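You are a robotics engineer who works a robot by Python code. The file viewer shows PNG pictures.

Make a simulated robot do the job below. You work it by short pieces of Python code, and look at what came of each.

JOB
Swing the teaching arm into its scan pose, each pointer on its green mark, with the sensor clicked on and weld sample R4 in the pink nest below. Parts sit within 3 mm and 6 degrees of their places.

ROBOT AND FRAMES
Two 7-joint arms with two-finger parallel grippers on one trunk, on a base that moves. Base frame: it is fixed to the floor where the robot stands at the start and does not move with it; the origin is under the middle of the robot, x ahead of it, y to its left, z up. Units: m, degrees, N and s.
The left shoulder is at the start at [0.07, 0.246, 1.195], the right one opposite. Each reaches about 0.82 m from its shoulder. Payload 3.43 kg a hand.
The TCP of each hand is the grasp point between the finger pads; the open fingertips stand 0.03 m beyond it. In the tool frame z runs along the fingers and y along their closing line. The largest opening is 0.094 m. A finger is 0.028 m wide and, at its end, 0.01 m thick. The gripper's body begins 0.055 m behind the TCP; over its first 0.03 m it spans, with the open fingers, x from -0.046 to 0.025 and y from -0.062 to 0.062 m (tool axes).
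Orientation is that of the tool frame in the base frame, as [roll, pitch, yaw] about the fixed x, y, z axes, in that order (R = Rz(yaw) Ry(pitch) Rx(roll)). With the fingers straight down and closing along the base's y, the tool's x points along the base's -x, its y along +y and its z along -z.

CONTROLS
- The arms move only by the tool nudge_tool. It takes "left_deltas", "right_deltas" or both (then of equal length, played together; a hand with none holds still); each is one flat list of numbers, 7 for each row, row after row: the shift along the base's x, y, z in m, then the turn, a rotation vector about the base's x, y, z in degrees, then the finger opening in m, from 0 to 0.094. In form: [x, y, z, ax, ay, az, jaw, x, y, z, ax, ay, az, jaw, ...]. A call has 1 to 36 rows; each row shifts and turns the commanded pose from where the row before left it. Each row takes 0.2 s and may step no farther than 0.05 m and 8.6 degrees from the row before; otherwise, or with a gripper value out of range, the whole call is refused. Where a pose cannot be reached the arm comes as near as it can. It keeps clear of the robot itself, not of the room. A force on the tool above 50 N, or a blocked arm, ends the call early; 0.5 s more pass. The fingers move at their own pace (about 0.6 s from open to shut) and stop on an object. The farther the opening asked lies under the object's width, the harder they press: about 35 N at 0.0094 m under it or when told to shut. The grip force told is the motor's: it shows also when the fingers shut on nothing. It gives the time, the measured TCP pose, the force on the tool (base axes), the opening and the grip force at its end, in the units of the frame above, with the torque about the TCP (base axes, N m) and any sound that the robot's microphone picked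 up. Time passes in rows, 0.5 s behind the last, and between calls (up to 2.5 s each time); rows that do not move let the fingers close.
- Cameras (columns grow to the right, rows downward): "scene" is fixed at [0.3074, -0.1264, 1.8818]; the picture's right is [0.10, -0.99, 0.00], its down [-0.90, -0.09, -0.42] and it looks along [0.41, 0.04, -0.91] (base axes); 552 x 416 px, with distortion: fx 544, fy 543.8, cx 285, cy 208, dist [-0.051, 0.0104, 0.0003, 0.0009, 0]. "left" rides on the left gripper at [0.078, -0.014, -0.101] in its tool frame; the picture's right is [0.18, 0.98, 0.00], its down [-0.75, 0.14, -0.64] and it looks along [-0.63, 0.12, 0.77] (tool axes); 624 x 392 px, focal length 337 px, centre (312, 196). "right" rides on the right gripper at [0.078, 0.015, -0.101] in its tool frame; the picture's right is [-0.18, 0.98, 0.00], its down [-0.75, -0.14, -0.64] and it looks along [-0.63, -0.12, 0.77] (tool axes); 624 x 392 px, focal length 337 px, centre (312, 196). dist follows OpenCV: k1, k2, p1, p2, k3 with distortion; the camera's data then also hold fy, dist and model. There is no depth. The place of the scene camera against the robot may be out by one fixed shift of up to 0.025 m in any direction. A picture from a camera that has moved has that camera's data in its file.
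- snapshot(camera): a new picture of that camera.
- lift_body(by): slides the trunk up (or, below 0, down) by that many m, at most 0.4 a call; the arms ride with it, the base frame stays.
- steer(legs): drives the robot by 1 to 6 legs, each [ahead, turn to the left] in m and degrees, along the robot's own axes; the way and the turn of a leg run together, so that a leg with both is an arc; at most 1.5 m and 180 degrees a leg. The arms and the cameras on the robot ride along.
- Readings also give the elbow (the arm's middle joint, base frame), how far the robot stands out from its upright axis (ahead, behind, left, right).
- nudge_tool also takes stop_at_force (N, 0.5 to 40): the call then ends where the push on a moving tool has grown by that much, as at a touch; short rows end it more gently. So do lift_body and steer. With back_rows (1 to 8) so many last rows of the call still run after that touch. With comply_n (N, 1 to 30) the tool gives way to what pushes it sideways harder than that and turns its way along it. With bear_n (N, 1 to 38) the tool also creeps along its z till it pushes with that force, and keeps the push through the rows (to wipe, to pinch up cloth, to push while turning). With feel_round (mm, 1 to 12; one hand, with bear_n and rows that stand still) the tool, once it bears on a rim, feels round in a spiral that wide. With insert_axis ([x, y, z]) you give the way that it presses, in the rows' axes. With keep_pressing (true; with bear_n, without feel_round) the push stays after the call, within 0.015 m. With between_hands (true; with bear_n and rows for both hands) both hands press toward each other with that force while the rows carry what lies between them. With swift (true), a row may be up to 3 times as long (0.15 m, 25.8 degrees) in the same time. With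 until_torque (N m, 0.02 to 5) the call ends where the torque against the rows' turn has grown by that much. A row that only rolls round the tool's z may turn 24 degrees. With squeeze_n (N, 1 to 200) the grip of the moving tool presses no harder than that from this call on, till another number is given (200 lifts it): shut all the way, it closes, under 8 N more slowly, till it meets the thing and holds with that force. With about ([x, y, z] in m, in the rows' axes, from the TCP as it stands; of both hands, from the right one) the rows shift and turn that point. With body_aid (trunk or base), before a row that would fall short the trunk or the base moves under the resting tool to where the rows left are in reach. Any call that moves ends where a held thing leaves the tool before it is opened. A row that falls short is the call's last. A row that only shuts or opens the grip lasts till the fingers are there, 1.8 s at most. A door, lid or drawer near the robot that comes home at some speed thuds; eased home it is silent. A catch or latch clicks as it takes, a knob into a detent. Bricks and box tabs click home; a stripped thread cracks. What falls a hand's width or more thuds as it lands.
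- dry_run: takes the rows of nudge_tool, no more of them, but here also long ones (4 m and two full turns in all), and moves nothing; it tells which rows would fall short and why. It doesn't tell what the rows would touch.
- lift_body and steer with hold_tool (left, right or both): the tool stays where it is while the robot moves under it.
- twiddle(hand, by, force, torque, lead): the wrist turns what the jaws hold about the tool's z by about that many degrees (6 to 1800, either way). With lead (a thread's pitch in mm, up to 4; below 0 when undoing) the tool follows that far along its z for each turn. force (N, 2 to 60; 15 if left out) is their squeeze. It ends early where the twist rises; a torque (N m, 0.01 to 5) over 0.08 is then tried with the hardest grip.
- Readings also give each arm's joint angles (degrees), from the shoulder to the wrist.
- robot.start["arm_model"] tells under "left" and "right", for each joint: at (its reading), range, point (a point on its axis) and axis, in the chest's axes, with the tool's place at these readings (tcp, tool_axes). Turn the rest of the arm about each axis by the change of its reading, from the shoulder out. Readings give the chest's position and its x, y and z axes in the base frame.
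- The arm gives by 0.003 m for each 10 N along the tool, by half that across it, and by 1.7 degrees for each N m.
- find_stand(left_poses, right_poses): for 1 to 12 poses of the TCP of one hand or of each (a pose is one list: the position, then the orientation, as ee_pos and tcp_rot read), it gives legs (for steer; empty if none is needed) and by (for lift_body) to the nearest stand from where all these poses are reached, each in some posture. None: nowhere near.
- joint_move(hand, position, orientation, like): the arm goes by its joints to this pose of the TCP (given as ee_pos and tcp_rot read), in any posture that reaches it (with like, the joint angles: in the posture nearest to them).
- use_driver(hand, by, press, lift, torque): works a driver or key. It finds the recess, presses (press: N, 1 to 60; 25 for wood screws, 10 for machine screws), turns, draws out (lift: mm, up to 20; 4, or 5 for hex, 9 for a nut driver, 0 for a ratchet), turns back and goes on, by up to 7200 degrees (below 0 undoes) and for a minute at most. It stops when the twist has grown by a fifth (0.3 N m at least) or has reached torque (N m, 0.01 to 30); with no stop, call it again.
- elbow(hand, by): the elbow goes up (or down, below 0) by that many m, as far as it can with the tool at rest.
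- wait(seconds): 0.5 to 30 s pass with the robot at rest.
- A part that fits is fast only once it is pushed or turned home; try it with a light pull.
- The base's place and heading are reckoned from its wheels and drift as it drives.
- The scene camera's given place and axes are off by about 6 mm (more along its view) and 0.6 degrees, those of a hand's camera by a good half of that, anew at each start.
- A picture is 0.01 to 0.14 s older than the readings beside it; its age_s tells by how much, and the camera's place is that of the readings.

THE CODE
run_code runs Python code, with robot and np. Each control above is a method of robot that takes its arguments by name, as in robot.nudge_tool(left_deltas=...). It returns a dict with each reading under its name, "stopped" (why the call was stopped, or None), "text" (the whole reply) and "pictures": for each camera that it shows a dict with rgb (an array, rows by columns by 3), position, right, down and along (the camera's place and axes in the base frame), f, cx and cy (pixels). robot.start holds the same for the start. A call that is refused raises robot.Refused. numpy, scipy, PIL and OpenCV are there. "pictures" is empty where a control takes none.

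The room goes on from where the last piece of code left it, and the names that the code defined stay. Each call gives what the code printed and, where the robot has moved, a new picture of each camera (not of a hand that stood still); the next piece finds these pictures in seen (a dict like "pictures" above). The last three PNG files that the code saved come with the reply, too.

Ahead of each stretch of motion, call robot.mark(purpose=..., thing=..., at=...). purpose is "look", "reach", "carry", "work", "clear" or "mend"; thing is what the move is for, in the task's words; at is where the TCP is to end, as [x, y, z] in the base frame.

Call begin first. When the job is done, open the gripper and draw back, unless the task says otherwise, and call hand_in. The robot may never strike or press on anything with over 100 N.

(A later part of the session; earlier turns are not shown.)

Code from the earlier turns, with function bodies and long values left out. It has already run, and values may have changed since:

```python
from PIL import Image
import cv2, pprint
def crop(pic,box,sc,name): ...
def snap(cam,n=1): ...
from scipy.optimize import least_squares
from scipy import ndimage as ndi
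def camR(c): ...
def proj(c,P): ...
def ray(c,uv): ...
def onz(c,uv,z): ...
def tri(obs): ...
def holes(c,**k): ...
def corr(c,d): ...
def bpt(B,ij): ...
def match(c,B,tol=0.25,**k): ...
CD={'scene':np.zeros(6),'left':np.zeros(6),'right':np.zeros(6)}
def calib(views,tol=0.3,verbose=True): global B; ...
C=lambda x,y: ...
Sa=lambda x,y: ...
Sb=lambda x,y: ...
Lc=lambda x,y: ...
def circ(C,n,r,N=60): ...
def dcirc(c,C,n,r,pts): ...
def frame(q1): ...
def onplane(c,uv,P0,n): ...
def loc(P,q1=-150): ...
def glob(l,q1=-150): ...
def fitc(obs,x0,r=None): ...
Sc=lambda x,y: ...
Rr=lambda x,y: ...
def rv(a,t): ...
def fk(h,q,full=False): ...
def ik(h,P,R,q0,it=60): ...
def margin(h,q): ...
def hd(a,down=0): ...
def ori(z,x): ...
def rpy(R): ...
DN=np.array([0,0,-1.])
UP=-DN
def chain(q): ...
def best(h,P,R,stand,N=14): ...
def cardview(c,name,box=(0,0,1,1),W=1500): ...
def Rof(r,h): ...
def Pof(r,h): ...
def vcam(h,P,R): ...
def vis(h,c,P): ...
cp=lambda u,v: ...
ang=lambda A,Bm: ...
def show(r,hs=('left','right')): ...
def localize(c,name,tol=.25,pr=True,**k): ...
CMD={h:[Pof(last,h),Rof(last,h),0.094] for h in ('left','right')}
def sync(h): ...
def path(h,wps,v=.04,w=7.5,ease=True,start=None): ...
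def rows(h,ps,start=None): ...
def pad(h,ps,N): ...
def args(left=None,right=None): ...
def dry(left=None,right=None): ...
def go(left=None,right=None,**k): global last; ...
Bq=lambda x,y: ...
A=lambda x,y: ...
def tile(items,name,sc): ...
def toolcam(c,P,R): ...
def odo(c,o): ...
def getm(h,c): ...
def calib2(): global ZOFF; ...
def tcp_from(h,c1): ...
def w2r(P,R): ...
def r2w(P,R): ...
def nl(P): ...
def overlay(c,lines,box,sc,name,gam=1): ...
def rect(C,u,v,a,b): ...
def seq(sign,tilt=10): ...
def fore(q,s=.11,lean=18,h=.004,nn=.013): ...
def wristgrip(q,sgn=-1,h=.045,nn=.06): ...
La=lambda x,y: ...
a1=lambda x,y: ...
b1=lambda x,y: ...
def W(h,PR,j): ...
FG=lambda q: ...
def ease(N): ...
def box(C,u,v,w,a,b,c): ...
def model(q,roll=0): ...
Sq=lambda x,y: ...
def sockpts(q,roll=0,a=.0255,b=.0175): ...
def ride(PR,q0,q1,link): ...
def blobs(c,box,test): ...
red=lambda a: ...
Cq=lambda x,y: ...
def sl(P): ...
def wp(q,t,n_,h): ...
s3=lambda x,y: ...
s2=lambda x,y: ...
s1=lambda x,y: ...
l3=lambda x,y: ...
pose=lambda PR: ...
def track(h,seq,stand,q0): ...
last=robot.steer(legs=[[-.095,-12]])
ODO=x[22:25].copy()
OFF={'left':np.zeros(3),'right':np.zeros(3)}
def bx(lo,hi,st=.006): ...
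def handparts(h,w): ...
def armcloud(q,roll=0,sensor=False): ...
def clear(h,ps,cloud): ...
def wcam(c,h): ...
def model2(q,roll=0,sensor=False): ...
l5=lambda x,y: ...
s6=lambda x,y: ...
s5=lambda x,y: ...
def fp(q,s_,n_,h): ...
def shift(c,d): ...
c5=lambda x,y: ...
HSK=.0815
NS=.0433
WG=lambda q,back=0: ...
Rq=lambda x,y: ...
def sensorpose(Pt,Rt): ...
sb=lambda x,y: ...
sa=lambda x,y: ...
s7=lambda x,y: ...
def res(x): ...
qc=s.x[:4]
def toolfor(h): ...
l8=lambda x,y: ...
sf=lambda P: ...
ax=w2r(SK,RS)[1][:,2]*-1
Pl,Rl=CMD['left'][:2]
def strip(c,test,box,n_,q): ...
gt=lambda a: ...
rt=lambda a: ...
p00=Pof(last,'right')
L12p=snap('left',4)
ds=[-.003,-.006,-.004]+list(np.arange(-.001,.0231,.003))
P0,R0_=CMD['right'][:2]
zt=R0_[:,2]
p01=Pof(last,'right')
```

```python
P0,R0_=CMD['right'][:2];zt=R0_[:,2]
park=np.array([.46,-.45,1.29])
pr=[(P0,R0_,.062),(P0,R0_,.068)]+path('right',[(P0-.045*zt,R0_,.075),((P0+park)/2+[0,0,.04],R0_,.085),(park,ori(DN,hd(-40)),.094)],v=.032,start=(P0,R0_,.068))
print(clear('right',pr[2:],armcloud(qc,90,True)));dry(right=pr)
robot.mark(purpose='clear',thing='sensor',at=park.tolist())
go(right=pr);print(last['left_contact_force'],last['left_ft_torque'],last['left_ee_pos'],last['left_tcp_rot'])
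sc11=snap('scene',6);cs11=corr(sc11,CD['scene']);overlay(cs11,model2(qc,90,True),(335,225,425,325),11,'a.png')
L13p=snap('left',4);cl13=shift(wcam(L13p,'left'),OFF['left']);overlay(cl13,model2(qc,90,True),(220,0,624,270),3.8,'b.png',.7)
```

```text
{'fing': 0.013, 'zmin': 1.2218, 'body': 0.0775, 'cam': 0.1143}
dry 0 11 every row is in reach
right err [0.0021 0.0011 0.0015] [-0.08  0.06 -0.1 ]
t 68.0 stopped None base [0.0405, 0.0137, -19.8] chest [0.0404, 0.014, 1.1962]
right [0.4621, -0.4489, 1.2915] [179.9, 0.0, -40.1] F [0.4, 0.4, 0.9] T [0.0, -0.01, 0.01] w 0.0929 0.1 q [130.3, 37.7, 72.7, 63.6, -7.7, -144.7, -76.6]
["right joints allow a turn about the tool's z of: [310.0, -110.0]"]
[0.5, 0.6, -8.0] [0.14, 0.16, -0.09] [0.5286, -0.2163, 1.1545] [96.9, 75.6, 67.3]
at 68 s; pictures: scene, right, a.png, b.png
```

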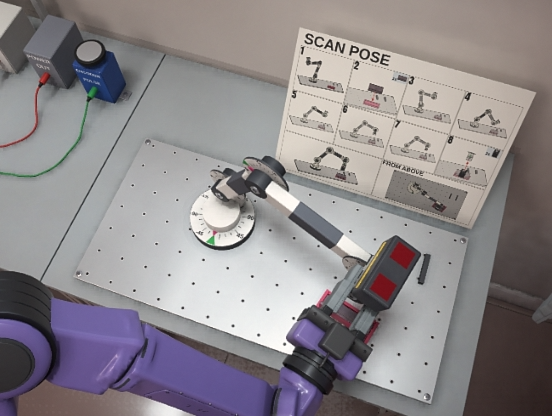

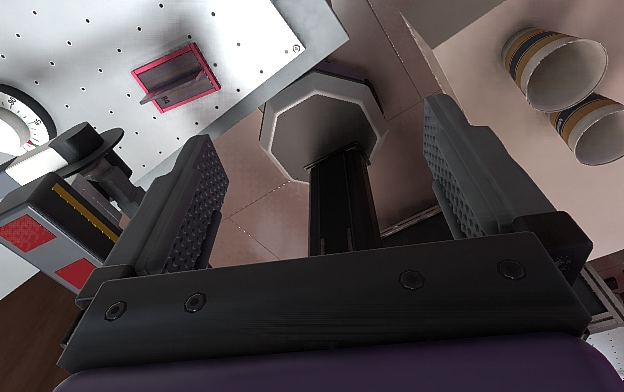

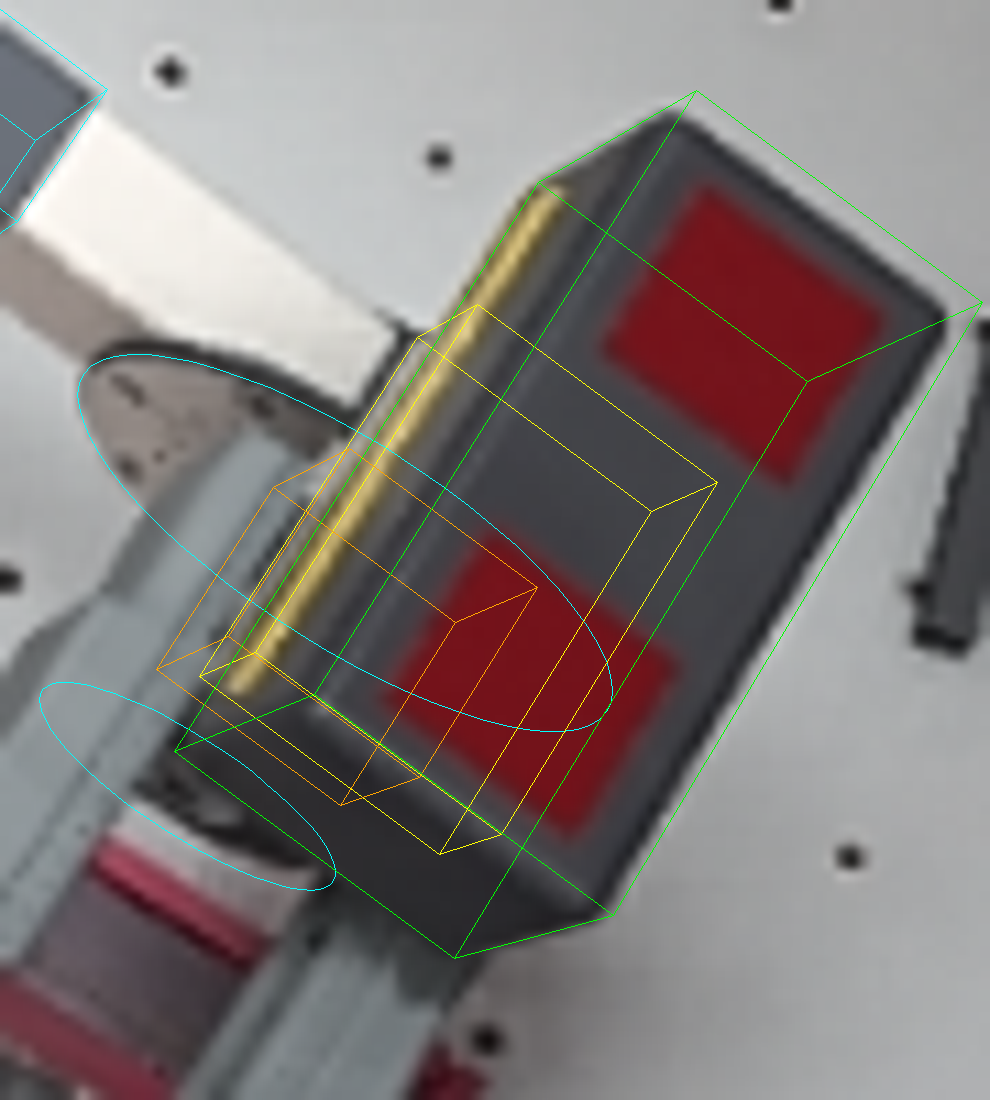

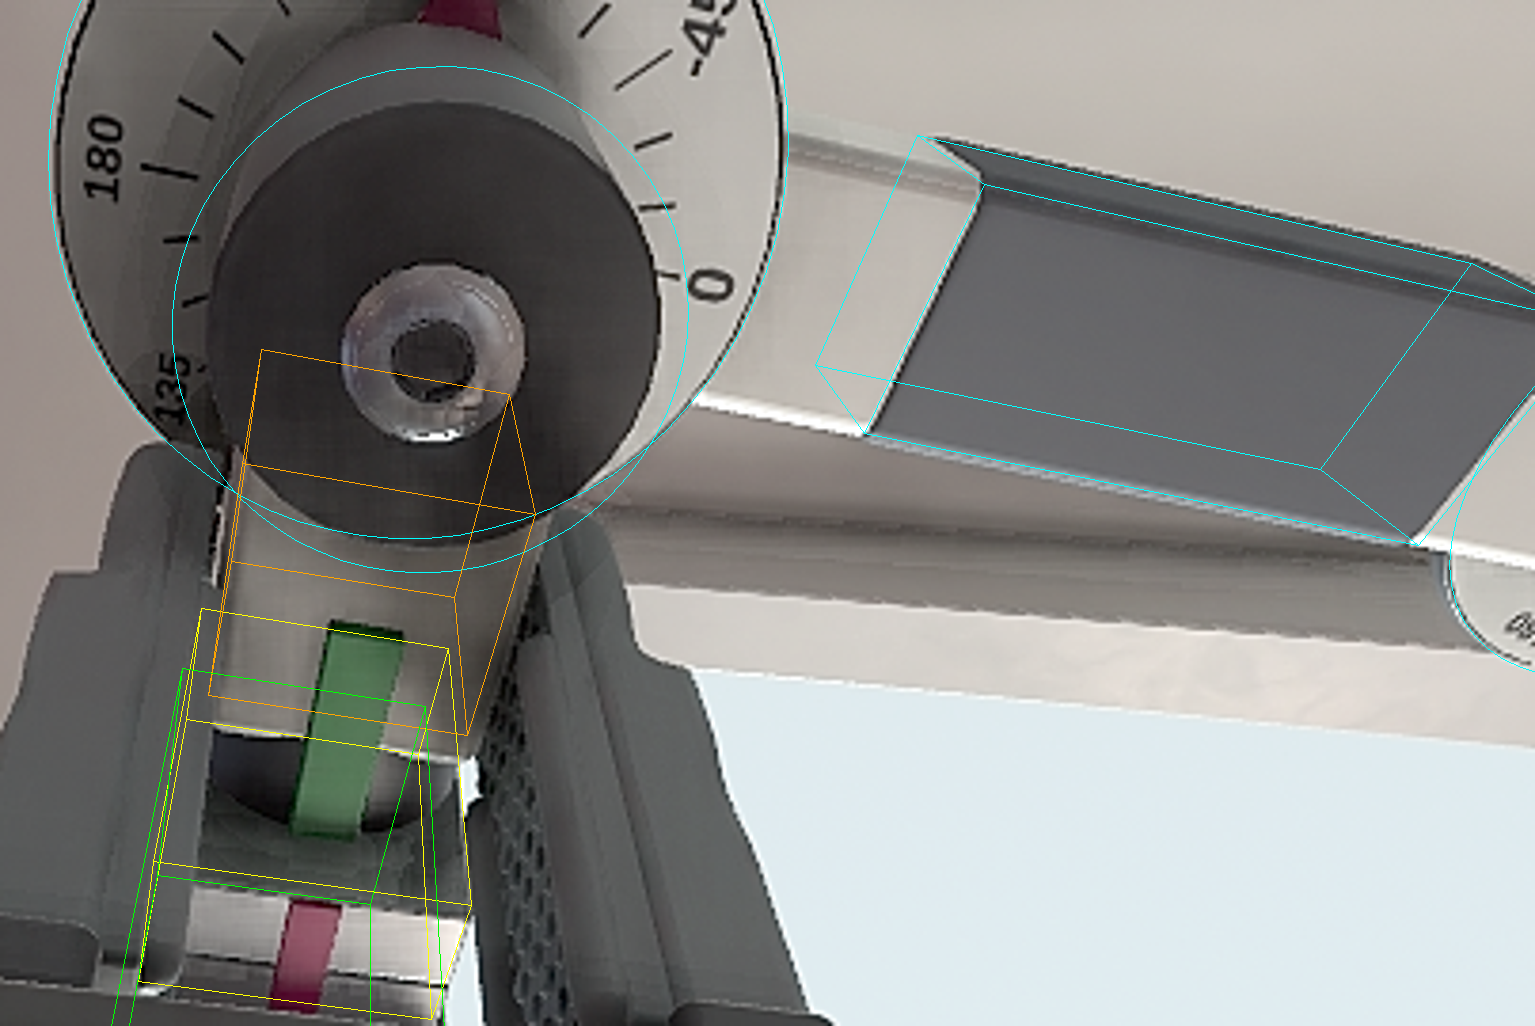

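```python
CMD['left']=[Pl+.002*ax,Rl,0.]
PtL,RtL=tcp_from('left',cl13);Wt=RtL.T@(wp(qc,0,NS,0)-PtL);print('wrist axis in tool',Wt)
Pu=Pl-.0003*ax;C0=Pu+Rl@Wt;c=chain([-15,30,75,-90]);axw=np.cross(c['d3'],chain([-15,30,75,0])['d3']);axw=rv(UP,-ODO[2])@axw;print(axw,Rl[:,2])
pl=[]
for i,f in enumerate(ease(25)):
    M=rv(axw,166.5*f);pl.append((C0+M@(Pu-C0)+(CMD['left'][0]-Pu)*max(0,1-(i+1)/3),M@Rl,0.))
t=robot.dry_run(**args(left=pl))['text'];print(t);assert t.startswith('every row')
robot.mark(purpose='work',thing='teaching arm',at=pl[-1][0].tolist())
go(left=pl+[pl[-1]]*2,until_torque=2.2);print(last['left_elbow'])
qF=[-15,30,75,75]
sc12=snap('scene',6);cs12=corr(sc12,CD['scene']);overlay(cs12,model2(qF,90,True),(180,140,430,370),5.5,'a.png')
```

```text
wrist axis in tool [ 0.0403 -0.0009  0.0228]
[ 0.8732 -0.4873  0.    ] [ 0.8732 -0.4873  0.    ]
every row is in reach
left err [-0.0009 -0.0004  0.0024] [-0.46 -0.93  0.56]
t 73.7 stopped None base [0.0405, 0.0137, -19.8] chest [0.0396, 0.0129, 1.1957]
left [0.5316, -0.2086, 1.0736] [-42.3, -88.6, -166.3] F [-3.2, -3.6, -2.4] T [0.06, -0.03, 0.04] w 0.0337 34.7 q [126.8, -10.9, 39.9, 111.4, -127.1, -100.5, -0.3]
["left joints allow a turn about the tool's z of: [20.0, -210.0]", 'heard: click, click, click, click']
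[0.391, 0.0701, 1.347]
at 74 s; pictures: scene, left, a.png
```

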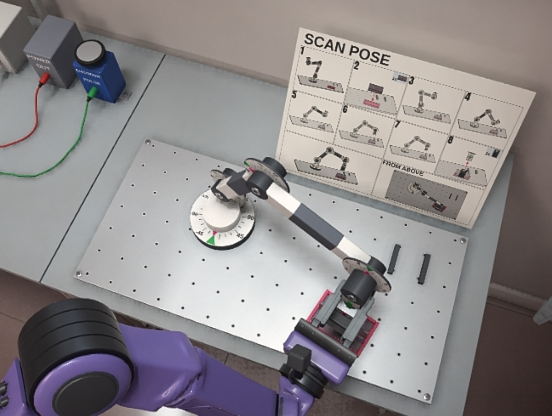

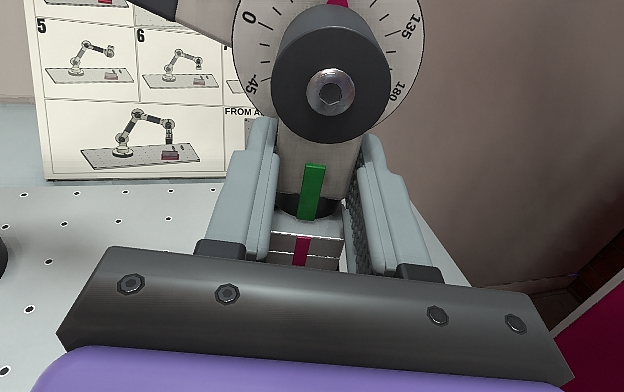

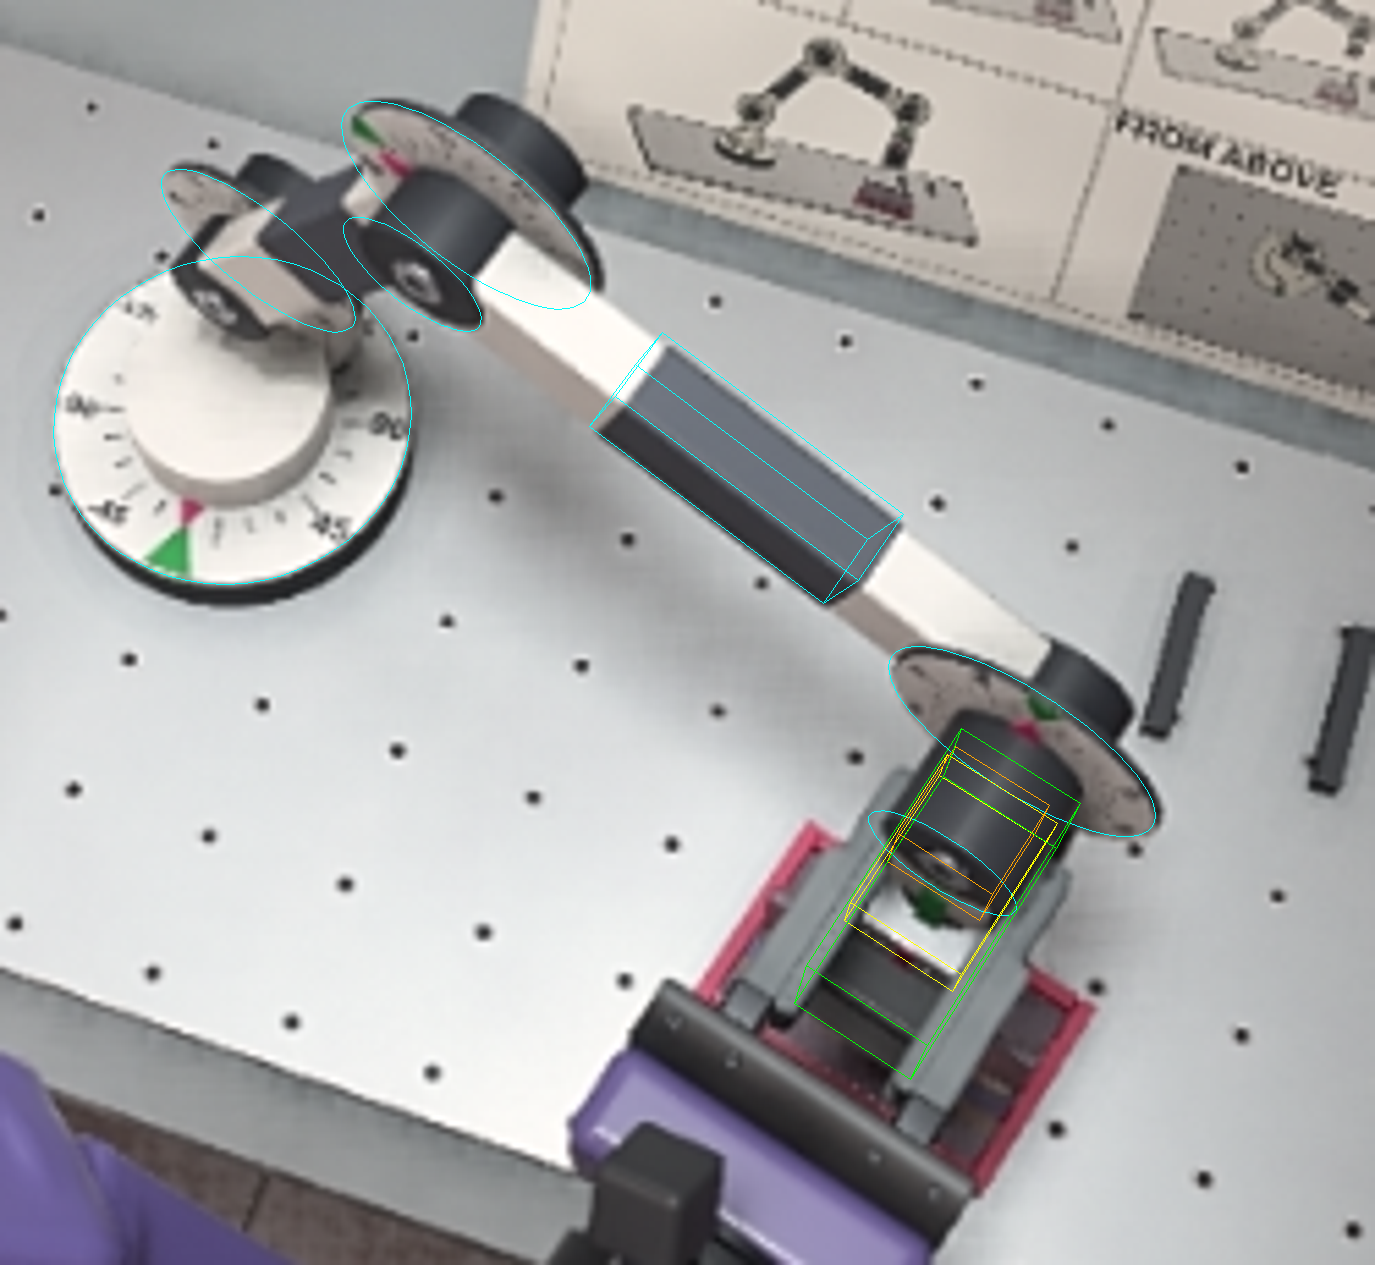

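```python
L14p=snap('left',6);R14p=snap('right',6);cr14=localize(R14p,'right');cl14=shift(wcam(L14p,'left'),OFF['left'])
try: cl14b=localize(L14p,'left',amax=120)
except Exception as e: print(e)
overlay(cr14,model2(qF,90,True),(0,30,240,260),6,'a.png',.8)
overlay(cl14,model2(qF,90,True),(100,0,450,280),4.3,'b.png',.8)
crop(sc12,(235,148,335,262),12,'c.png')
```

```text
right 27 rms 0.09 dpos [0.0074 0.0029 0.0009] drot [ 0.02 -0.07  0.34]
left 9 rms 0.05 dpos [0.0038 0.0067 0.0018] drot [ 0.04 -0.03  0.39]
at 74 s; pictures: a.png, b.png, c.png
```

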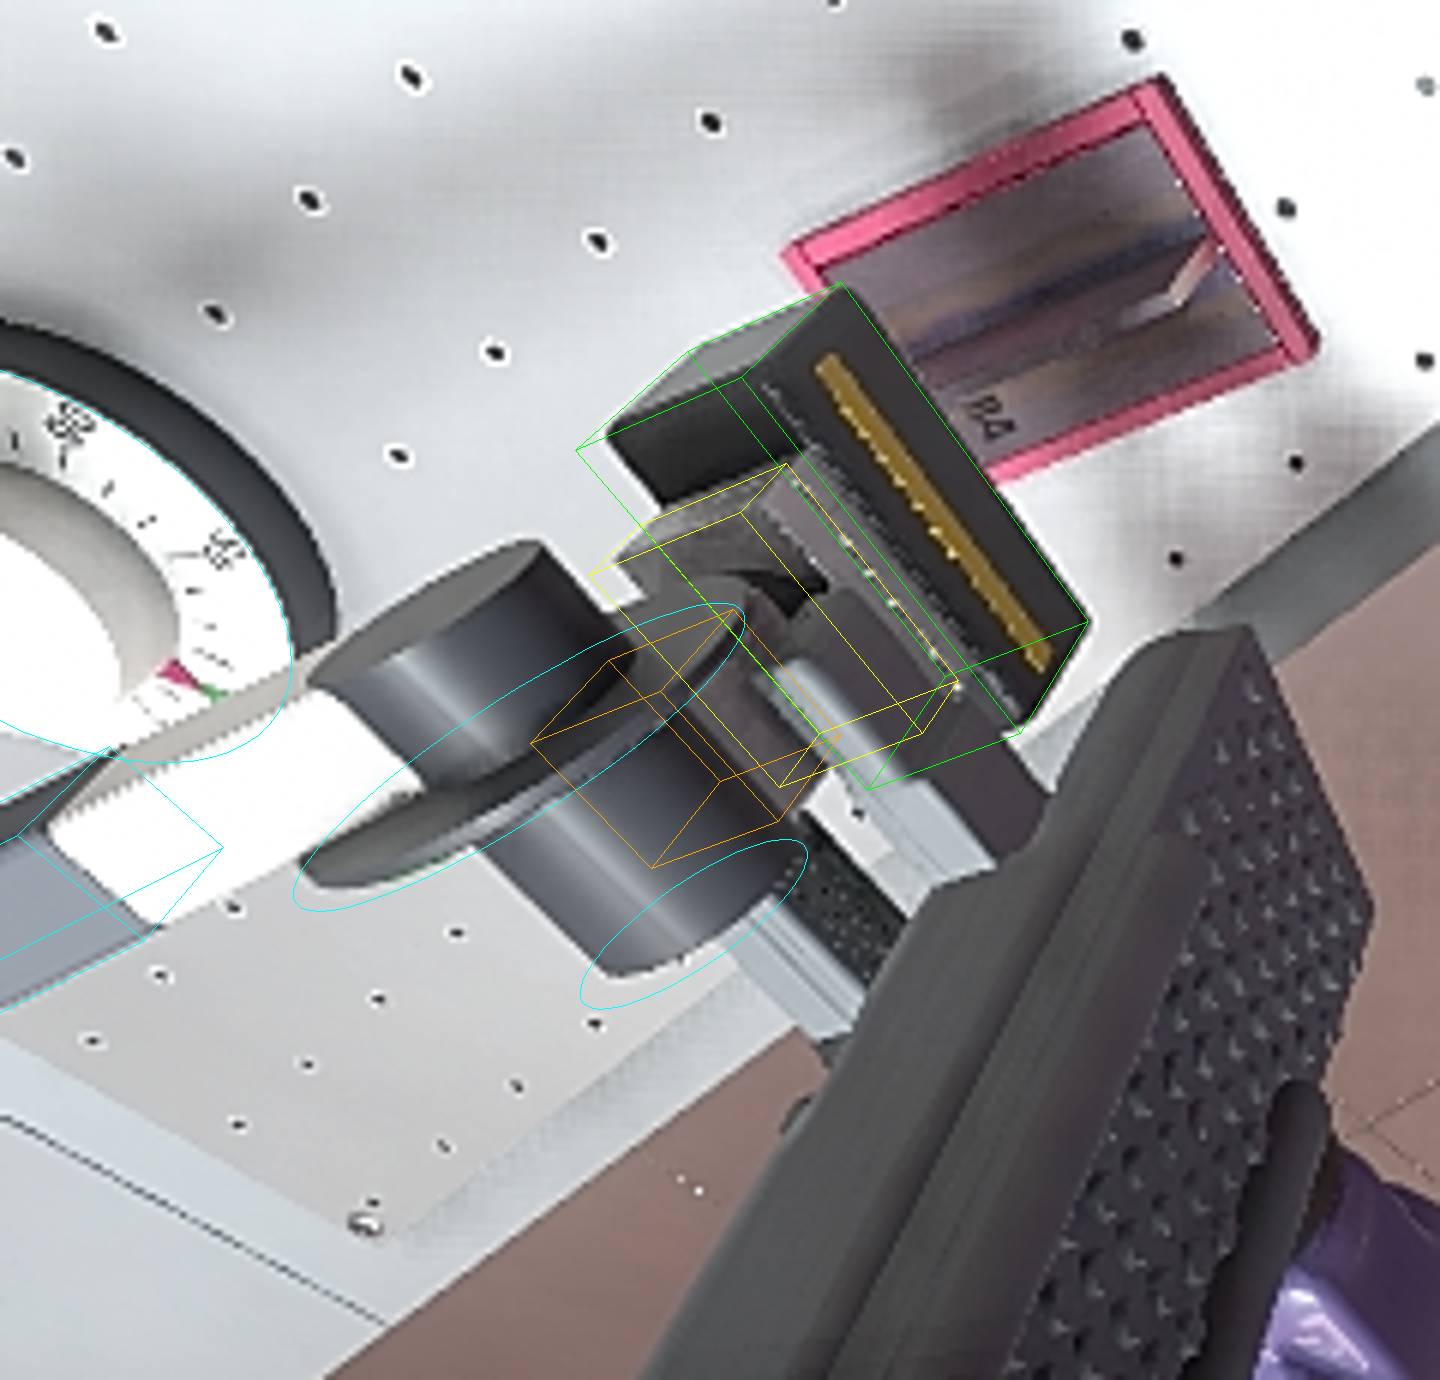

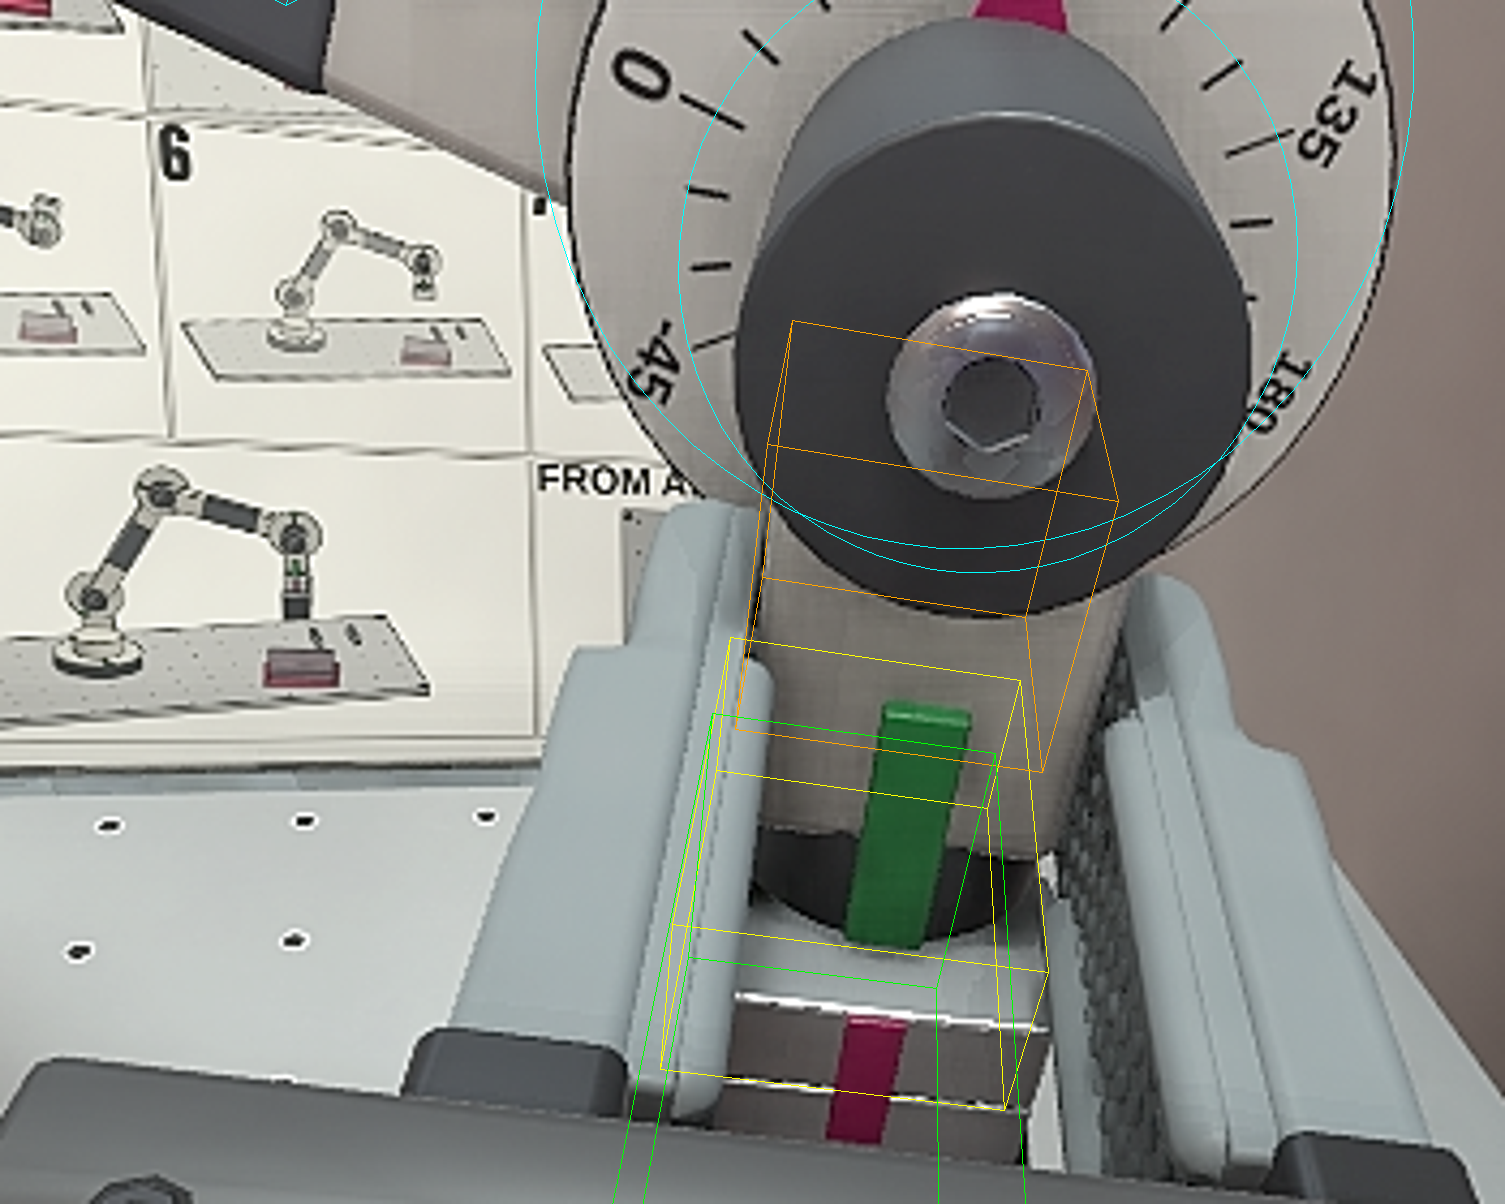

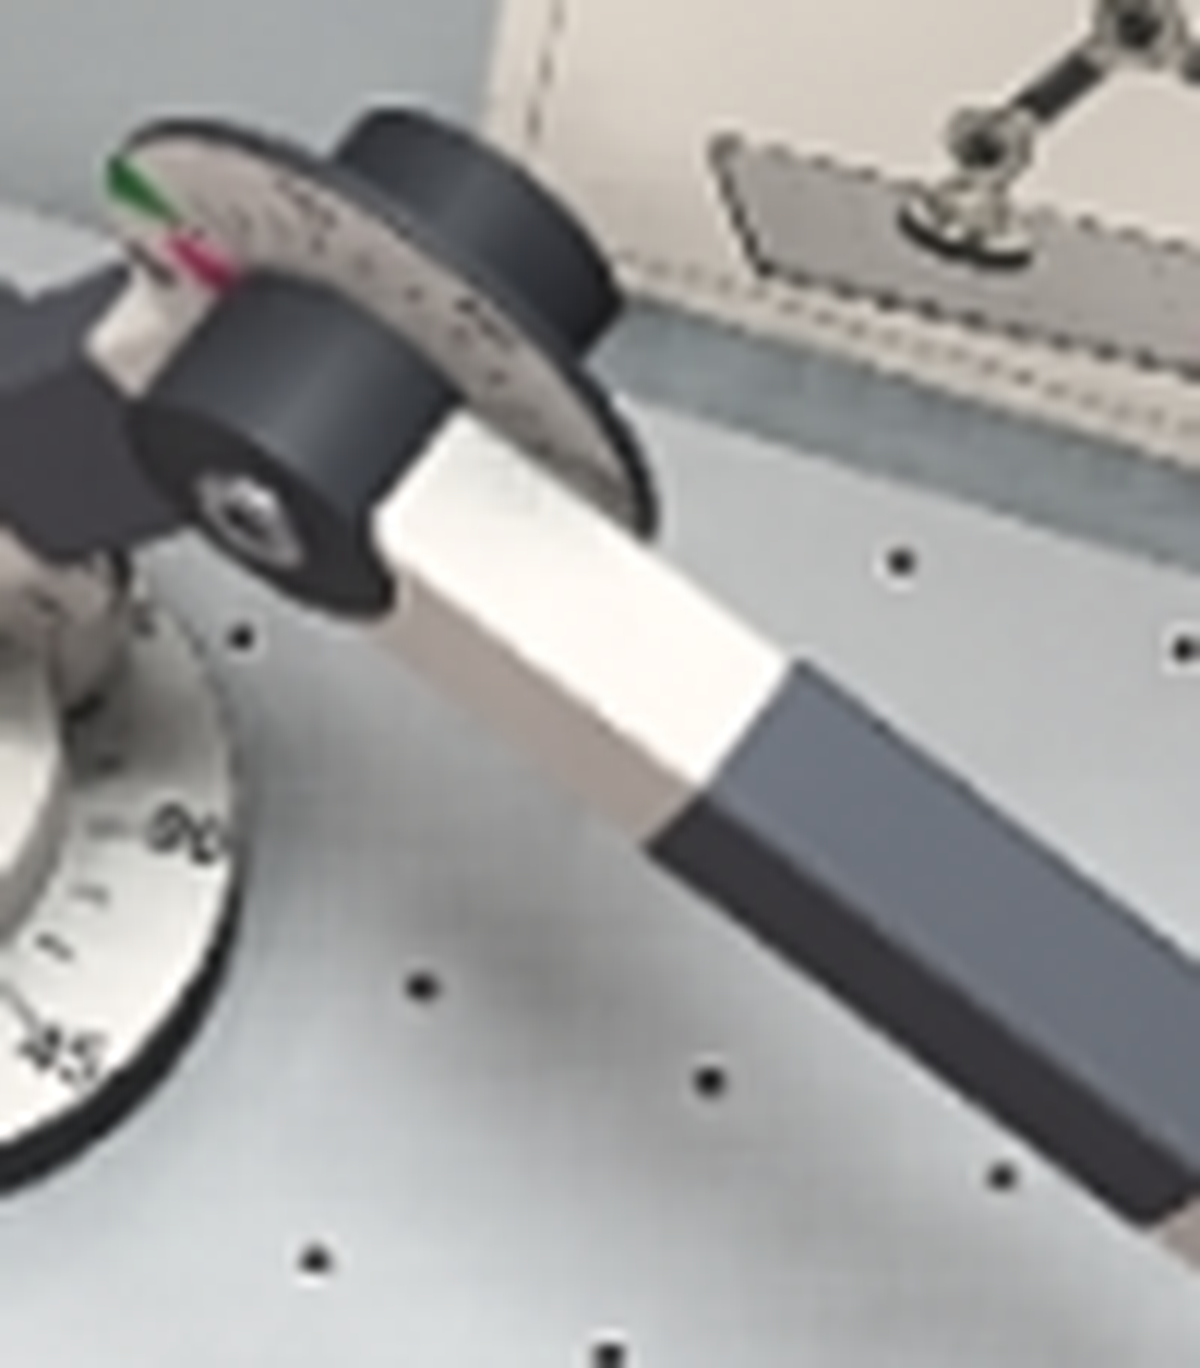

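```python
def crop2(p,box,sc,name,g=.7):
    im=Image.fromarray((255*(p['rgb']/255.)**g).astype(np.uint8)).crop(box);im.resize((int(im.width*sc),int(im.height*sc)),Image.BICUBIC).save(name)
crop2(R14p,(0,70,190,210),8,'a.png',.75);crop2(sc12,(285,190,400,310),11,'b.png',.85);crop2(L14p,(160,0,440,150),5.5,'c.png',.9)
```

```text
at 74 s; pictures: a.png, b.png, c.png
```

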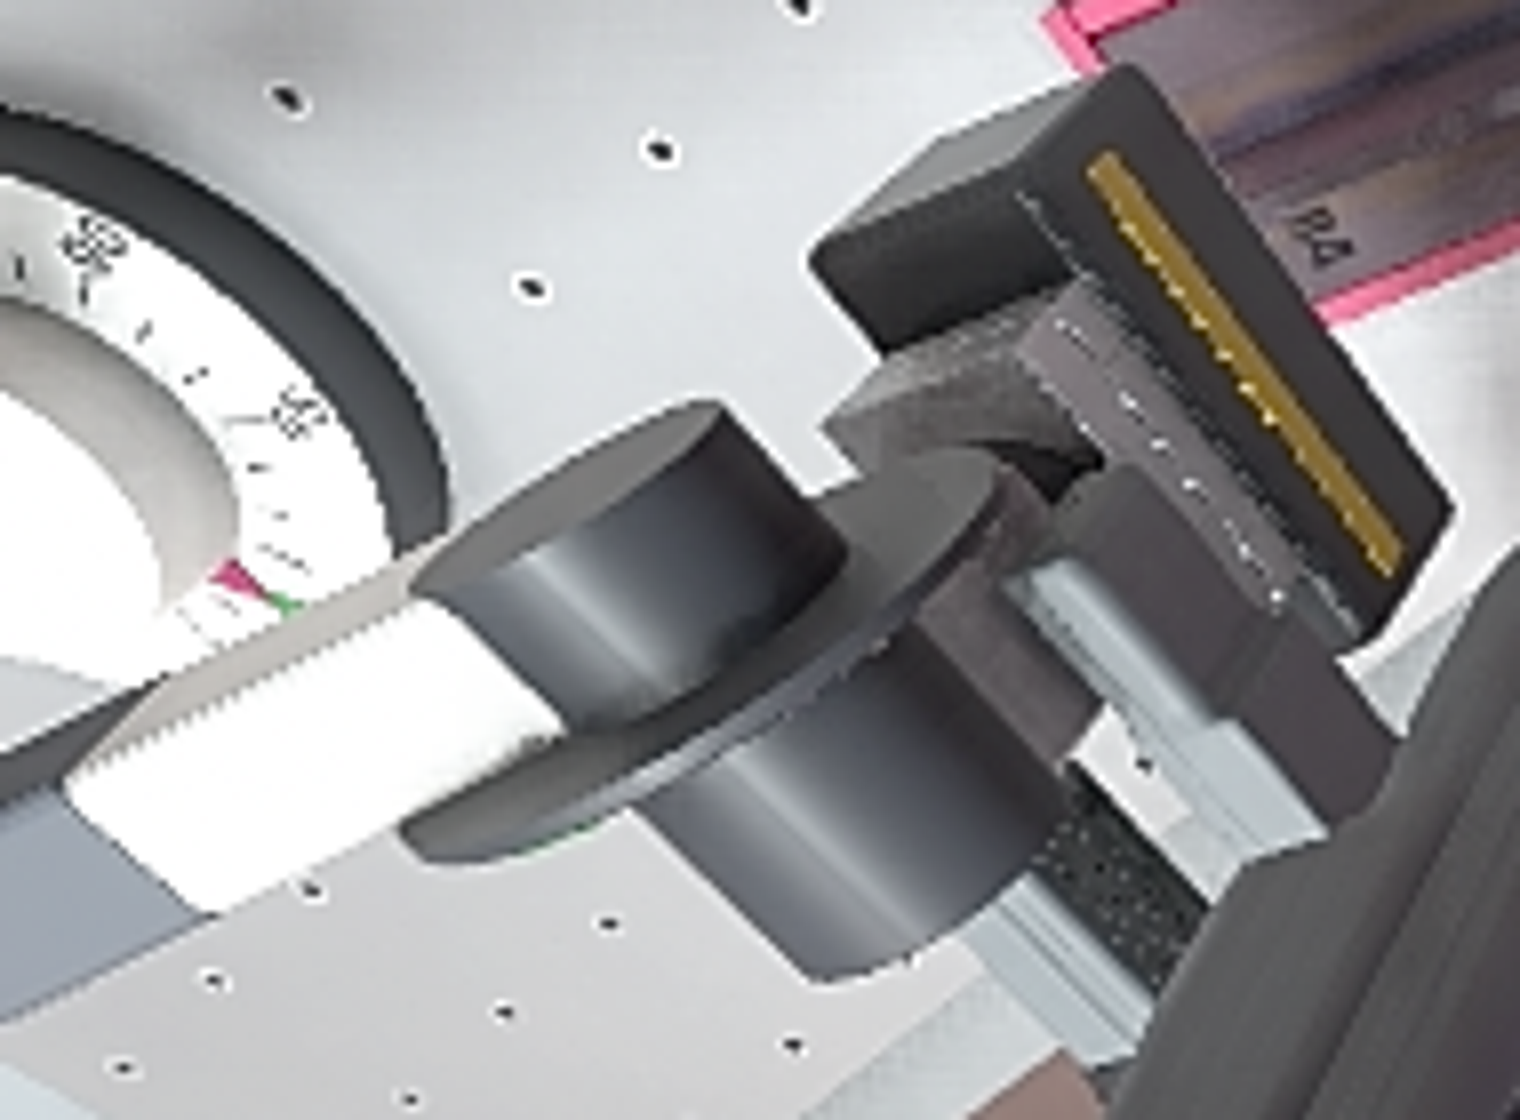

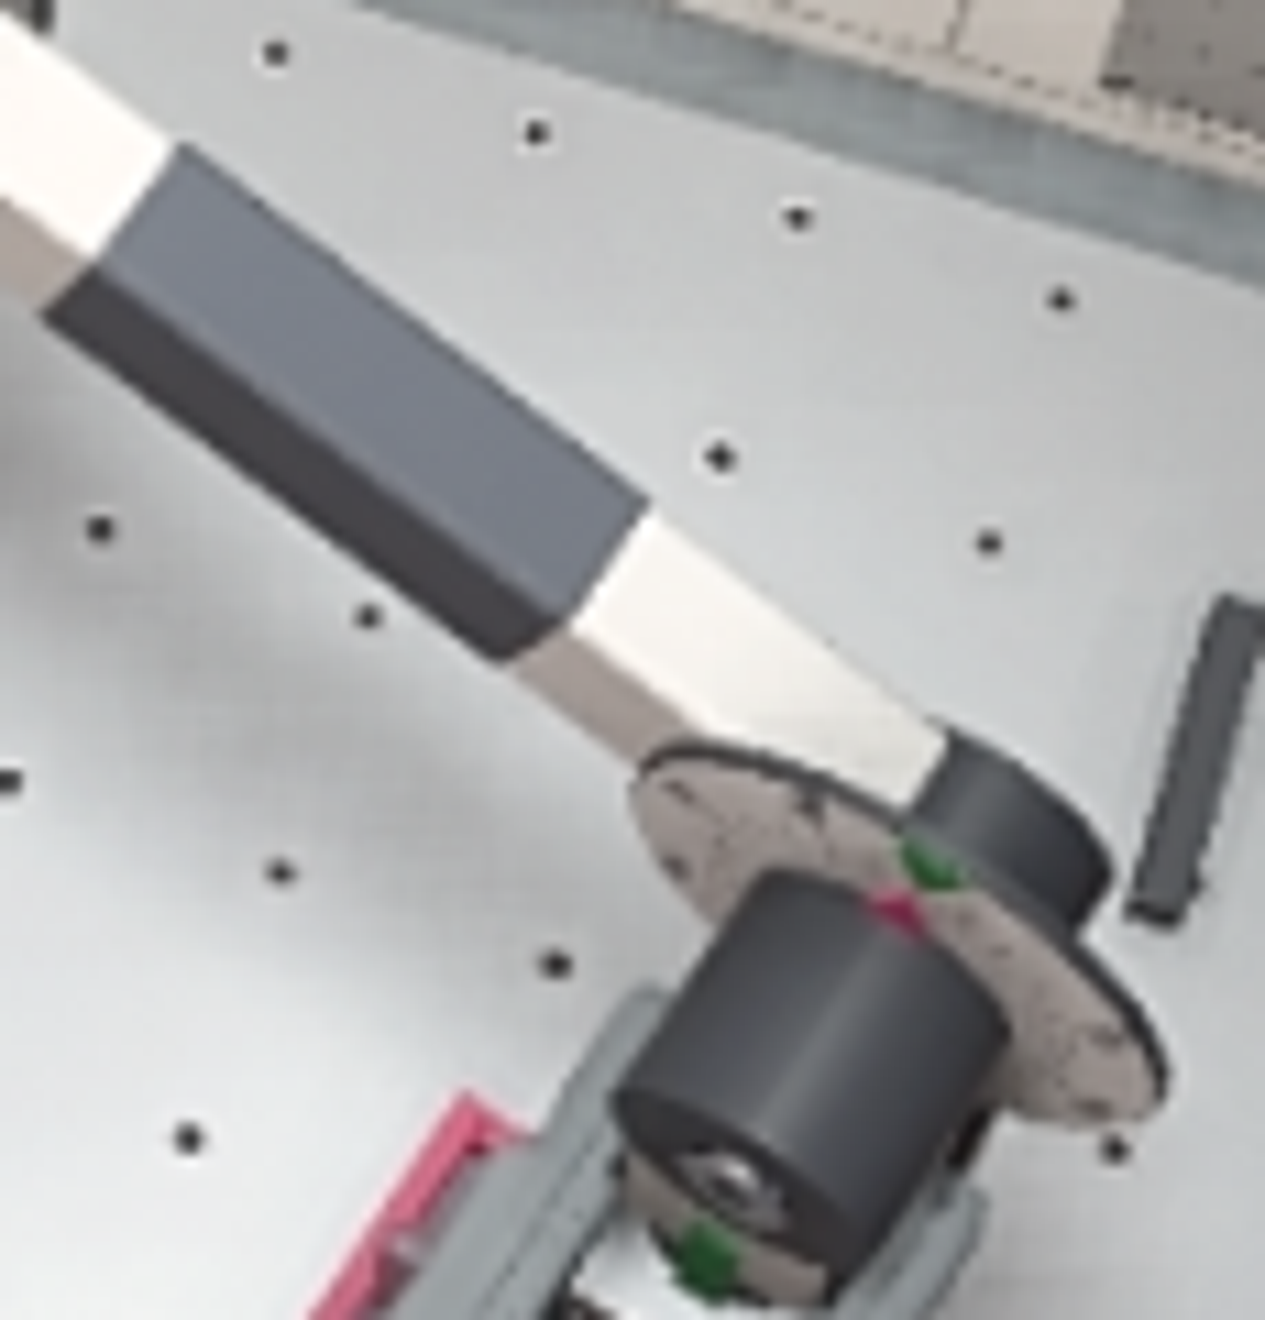

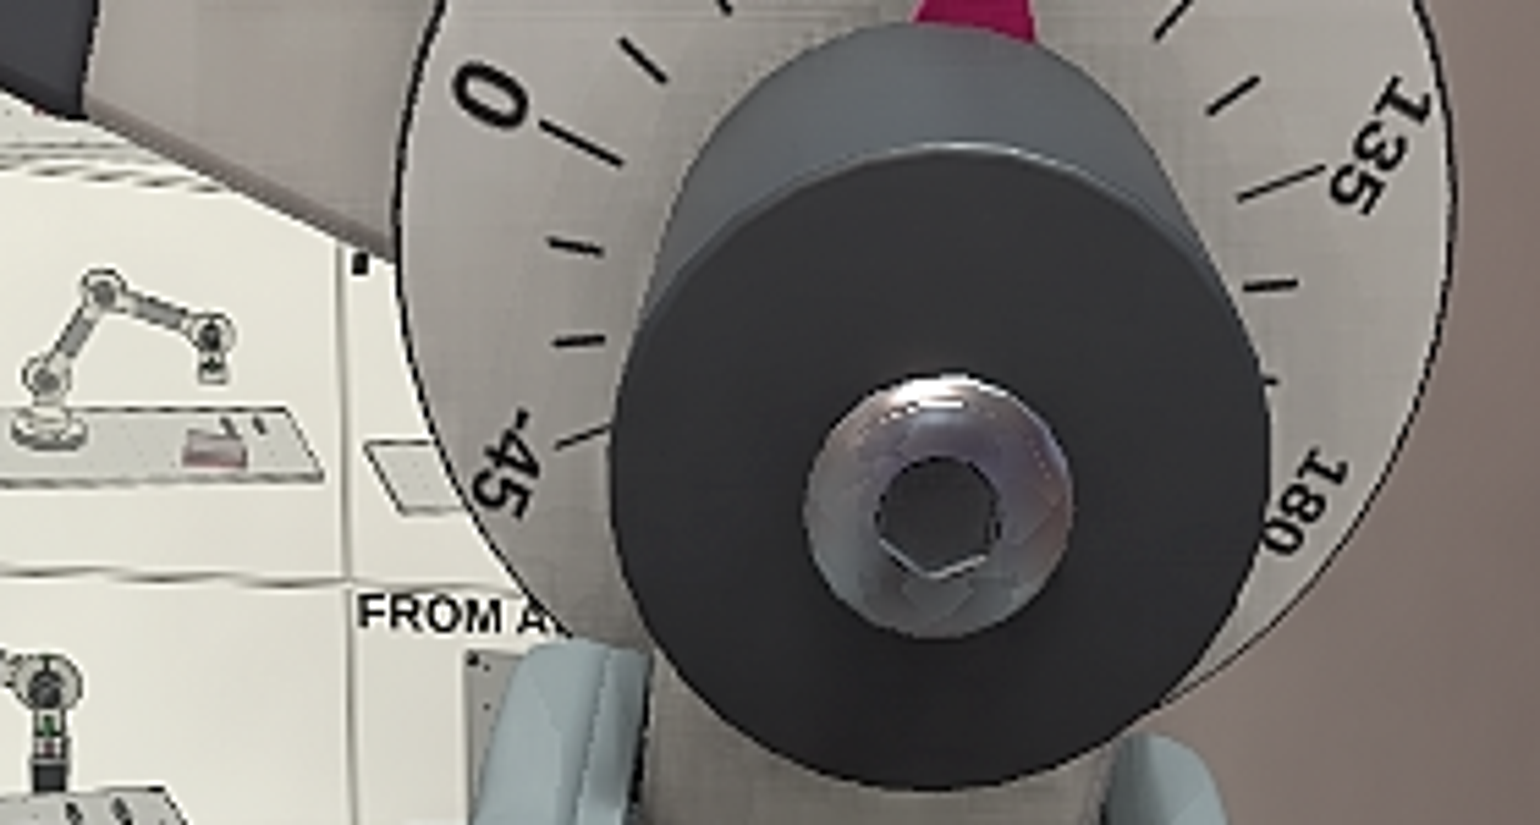

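```python
ra=lambda x,y:(x/8,70+y/8);sb=lambda x,y:(285+x/11,190+y/11);lc=lambda x,y:(160+x/5.5,y/5.5)
def dialpt(q,a,r,n_=.0245):
    c=chain(q);ang_=np.radians(q[1]+q[2]+a+180);return c['W']+n_*c['n']+r*(np.sin(ang_)*c['e']+np.cos(ang_)*UP)
tk=[(0,'i',(622,162)),(0,'O',(540,122)),(15,'i',(665,80)),(15,'o',(620,40)),(-15,'i',(600,250)),(-15,'o',(548,240)),(-30,'i',(605,340)),(-30,'o',(553,343)),(-45,'O',(555,447)),(105,'i',(1155,38)),(120,'i',(1208,112)),(120,'o',(1258,78)),(135,'i',(1238,198)),(135,'O',(1325,167)),(150,'i',(1243,288)),(150,'o',(1297,283))]
gs=lambda c,tt,bx_:np.array([(bx_[0]+(lambda w:(w*np.arange(len(w))).sum()/w.sum())(np.clip(tt(c['rgb'][y,bx_[0]:bx_[2]].astype(float))/tt(c['rgb'][y,bx_[0]:bx_[2]].astype(float)).max()*1.6-.3,0,1))+.5,y+.5) for y in range(bx_[1],bx_[3],3)])
gp=gs(L14p,gt,(285,172,335,215));pp=gs(L14p,rt,(318,0,356,4));rp=gs(L14p,rt,(280,241,320,262))
def res(x,full=False):
    q=x[:4];cL=corr(cl14b,x[4:10]);ri,ro,rO,nh,rh,nd=x[10:16];c=chain(q);a,b=.0178,.0257;r={}
    r['tick']=np.concatenate([proj(cL,dialpt(q,an,{'i':ri,'o':ro,'O':rO}[k],nd))[0]-lc(*px) for an,k,px in tk])/.5
    r['hubL']=dcirc(cL,wp(q,0,nh,0),c['n'],rh,[lc(610,460),lc(1270,460),lc(965,146),lc(935,790),lc(700,695),lc(1165,700),lc(700,255),lc(1200,260)])/.7
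    r['dialL']=dcirc(cL,wp(q,0,nd,0),c['n'],.04,[lc(393,220),lc(1457,190),lc(433,0),lc(1424,0),lc(465,510),lc(1400,450),lc(1250,650)])/1
    t3=wp(q,1,0,0)-c['W']
    r['strip']=np.r_[(onplane(cL,gp,wp(q,0,NS+.0175,0),c['n'])-c['W'])@t3/.0004,(onplane(cL,pp,wp(q,0,nd+.002,0),c['n'])-c['W'])@t3/.0002]
    r['scene']=np.concatenate([proj(cs12,P)[0]-sb(*px) for P,px in ((fp(q,.0615,-.0015,.015),(183,140)),(fp(q,.0615,.0205,.015),(97,262)),(fp(q,.0615,.0205,-.015),(40,315)),(fp(q,.1385,-.0015,.015),(652,503)),(fp(q,.1385,.0205,.015),(570,622)),(fp(q,.1385,.0205,-.015),(503,668)),(wp(q,0,nh,0),(732,1188)))])/.4
    r['right']=np.concatenate([proj(cr14,P)[0]-ra(*px) for P,px in ((wp(q,0,-.002,0),(566,496)),(fp(q,.1385,-.0012,.0147),(62,790)),(fp(q,.1385,.0202,.0147),(212,915)),(wp(q,a,NS-b,.0615),(820,425)),(wp(q,-a,NS-b,.0615),(1018,348)),(wp(q,-a,NS-b,HSK),(1078,283)),(wp(q,a,NS-b,HSK),(880,358)))])/.8
    r['pr']=np.r_[x[4:10]/np.r_[[.001]*3,[.15]*3],(nd-.024)/.001]
    return r if full else np.concatenate(list(r.values()))
s=least_squares(res,np.r_[qF,np.zeros(6),.024,.028,.03,.0615,.0195,.024],x_scale='jac',loss='soft_l1');print(s.x)
for k,v in res(s.x,True).items(): print(k,v.round(1))
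qm=s.x[:4];cL=corr(cl14b,s.x[4:10]);c=chain(qm);t3=wp(qm,1,0,0)-c['W']
print('roll err deg',np.degrees(((onplane(cL,rp,wp(qm,0,NS+.0268,0),c['n'])-c['W'])@t3).mean()/.0268))
for nm,h_ in (('wrist',0),('sensor',.104)): print(nm,'error e,n,z',loc(wp(qm,0,NS,h_),-15)-loc(wp(qF,0,NS,h_),-15))
```

```text
[-15.1213  30.5897  75.1786  73.5661   0.0002   0.0008  -0.0011  -0.0185  -0.0683   0.0062   0.0244   0.0283   0.0307   0.0618   0.0197   0.0239]
tick [-0.1  0.3 -0.1 -0.1  0.   0.3  0.  -0.   0.6  0.4  0.2  0.4 -0.4 -0.4  0.1 -0.  -0.2 -0.2  0.  -0.3 -0.   0.1 -0.  -0.3 -0.1 -0.1 -0.4 -0.2  0.5 -0.4  0.1
 -0.2]
hubL [-0.2  0.1 -0.   0.5  0.5 -0.3 -0.  -0.2]
dialL [ 0.5  0.4 -0.5  0.1  0.3  0.5  0. ]
strip [-0.  -0.1 -0.  -0.2  0.   0.1 -0.  -0.1 -0.1 -0.2 -0.2 -0.  -0.  -0.  -0.   1.3 -0.4]
scene [ 0.3 -1.3 -1.8  0.1 -1.2  0.8  0.7 -1.8 -1.2  1.  -2.1  0.4  0.6 -0.5]
right [-0.8 -1.2 -1.  -1.4  0.9  0.3  0.3 -0.1  0.4 -0.9  0.5 -0.7  1.4  0.2]
pr [ 0.2  0.8 -1.1 -0.1 -0.5  0.  -0.1]
roll err deg 0.02402459194501266
wrist error e,n,z [[ 0.0012  0.0006 -0.0037]]
sensor error e,n,z [[ 0.0024  0.0006 -0.0037]]
at 74 s; pictures: none, as the robot has not moved
```

```python
def trim(de,dn,dz,da,N=4):
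    P0,R0_=CMD['left'][:2];C0=P0+R0_@Wt;e,n=frame(-15);d=rv(UP,-ODO[2])@(de*e+dn*n+dz*UP);o=[]
    for f in np.linspace(0,1,N+1)[1:]:
        M=rv(axw,da*f);o.append((C0+f*d+M@(P0-C0),M@R0_,0.))
    return o
pl=trim(-.0022,-.0006,.0068,1.3)
robot.mark(purpose='work',thing='teaching arm',at=pl[-1][0].tolist())
go(left=pl+[pl[-1]]*2)
def track_pts(p0,p1,pts,win=15):
    g=lambda p:(lambda a:np.clip((a-ndi.gaussian_filter(a,6))*1.2+128,0,255).astype(np.uint8))(cv2.resize(p['rgb'].astype(np.float32).mean(2),None,fx=3,fy=3,interpolation=cv2.INTER_CUBIC))
    a=(np.array(pts,np.float32)*3-.5).reshape(-1,1,2);b,st,_=cv2.calcOpticalFlowPyrLK(g(p0),g(p1),a,None,winSize=(win*3,win*3),maxLevel=2)
    return (b.reshape(-1,2)+.5)/3
sc13=snap('scene',6);cs13=corr(sc13,CD['scene']);L15p=snap('left',6);R15p=snap('right',6);cr15=localize(R15p,'right');cl15=localize(L15p,'left',amax=120)
crop2(R15p,(0,70,190,210),8,'a.png',.75);crop2(sc13,(285,190,400,310),11,'b.png',.85);crop2(L15p,(160,0,440,150),5.5,'c.png',.9)
```

```text
left err [-0.0012 -0.0008 -0.0014] [-0.54  0.08  0.26]
t 75.0 stopped None base [0.0405, 0.0137, -19.8] chest [0.0407, 0.0112, 1.1954]
left [0.5333, -0.2066, 1.0766] [-83.4, -88.3, -125.5] F [-6.2, -8.0, -13.0] T [0.01, 0.24, 0.03] w 0.0337 35.0 q [128.3, -10.4, 39.9, 112.5, -127.2, -98.8, -1.6]
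["left joints allow a turn about the tool's z of: [20.0, -220.0]", 'heard: click']
right 26 rms 0.09 dpos [ 0.0069  0.0032 -0.0004] drot [ 0.1  -0.03  0.48]
left 11 rms 0.07 dpos [0.0044 0.0066 0.002 ] drot [-0.04 -0.04  0.4 ]
at 75 s; pictures: scene, left, a.png, b.png, c.png
```

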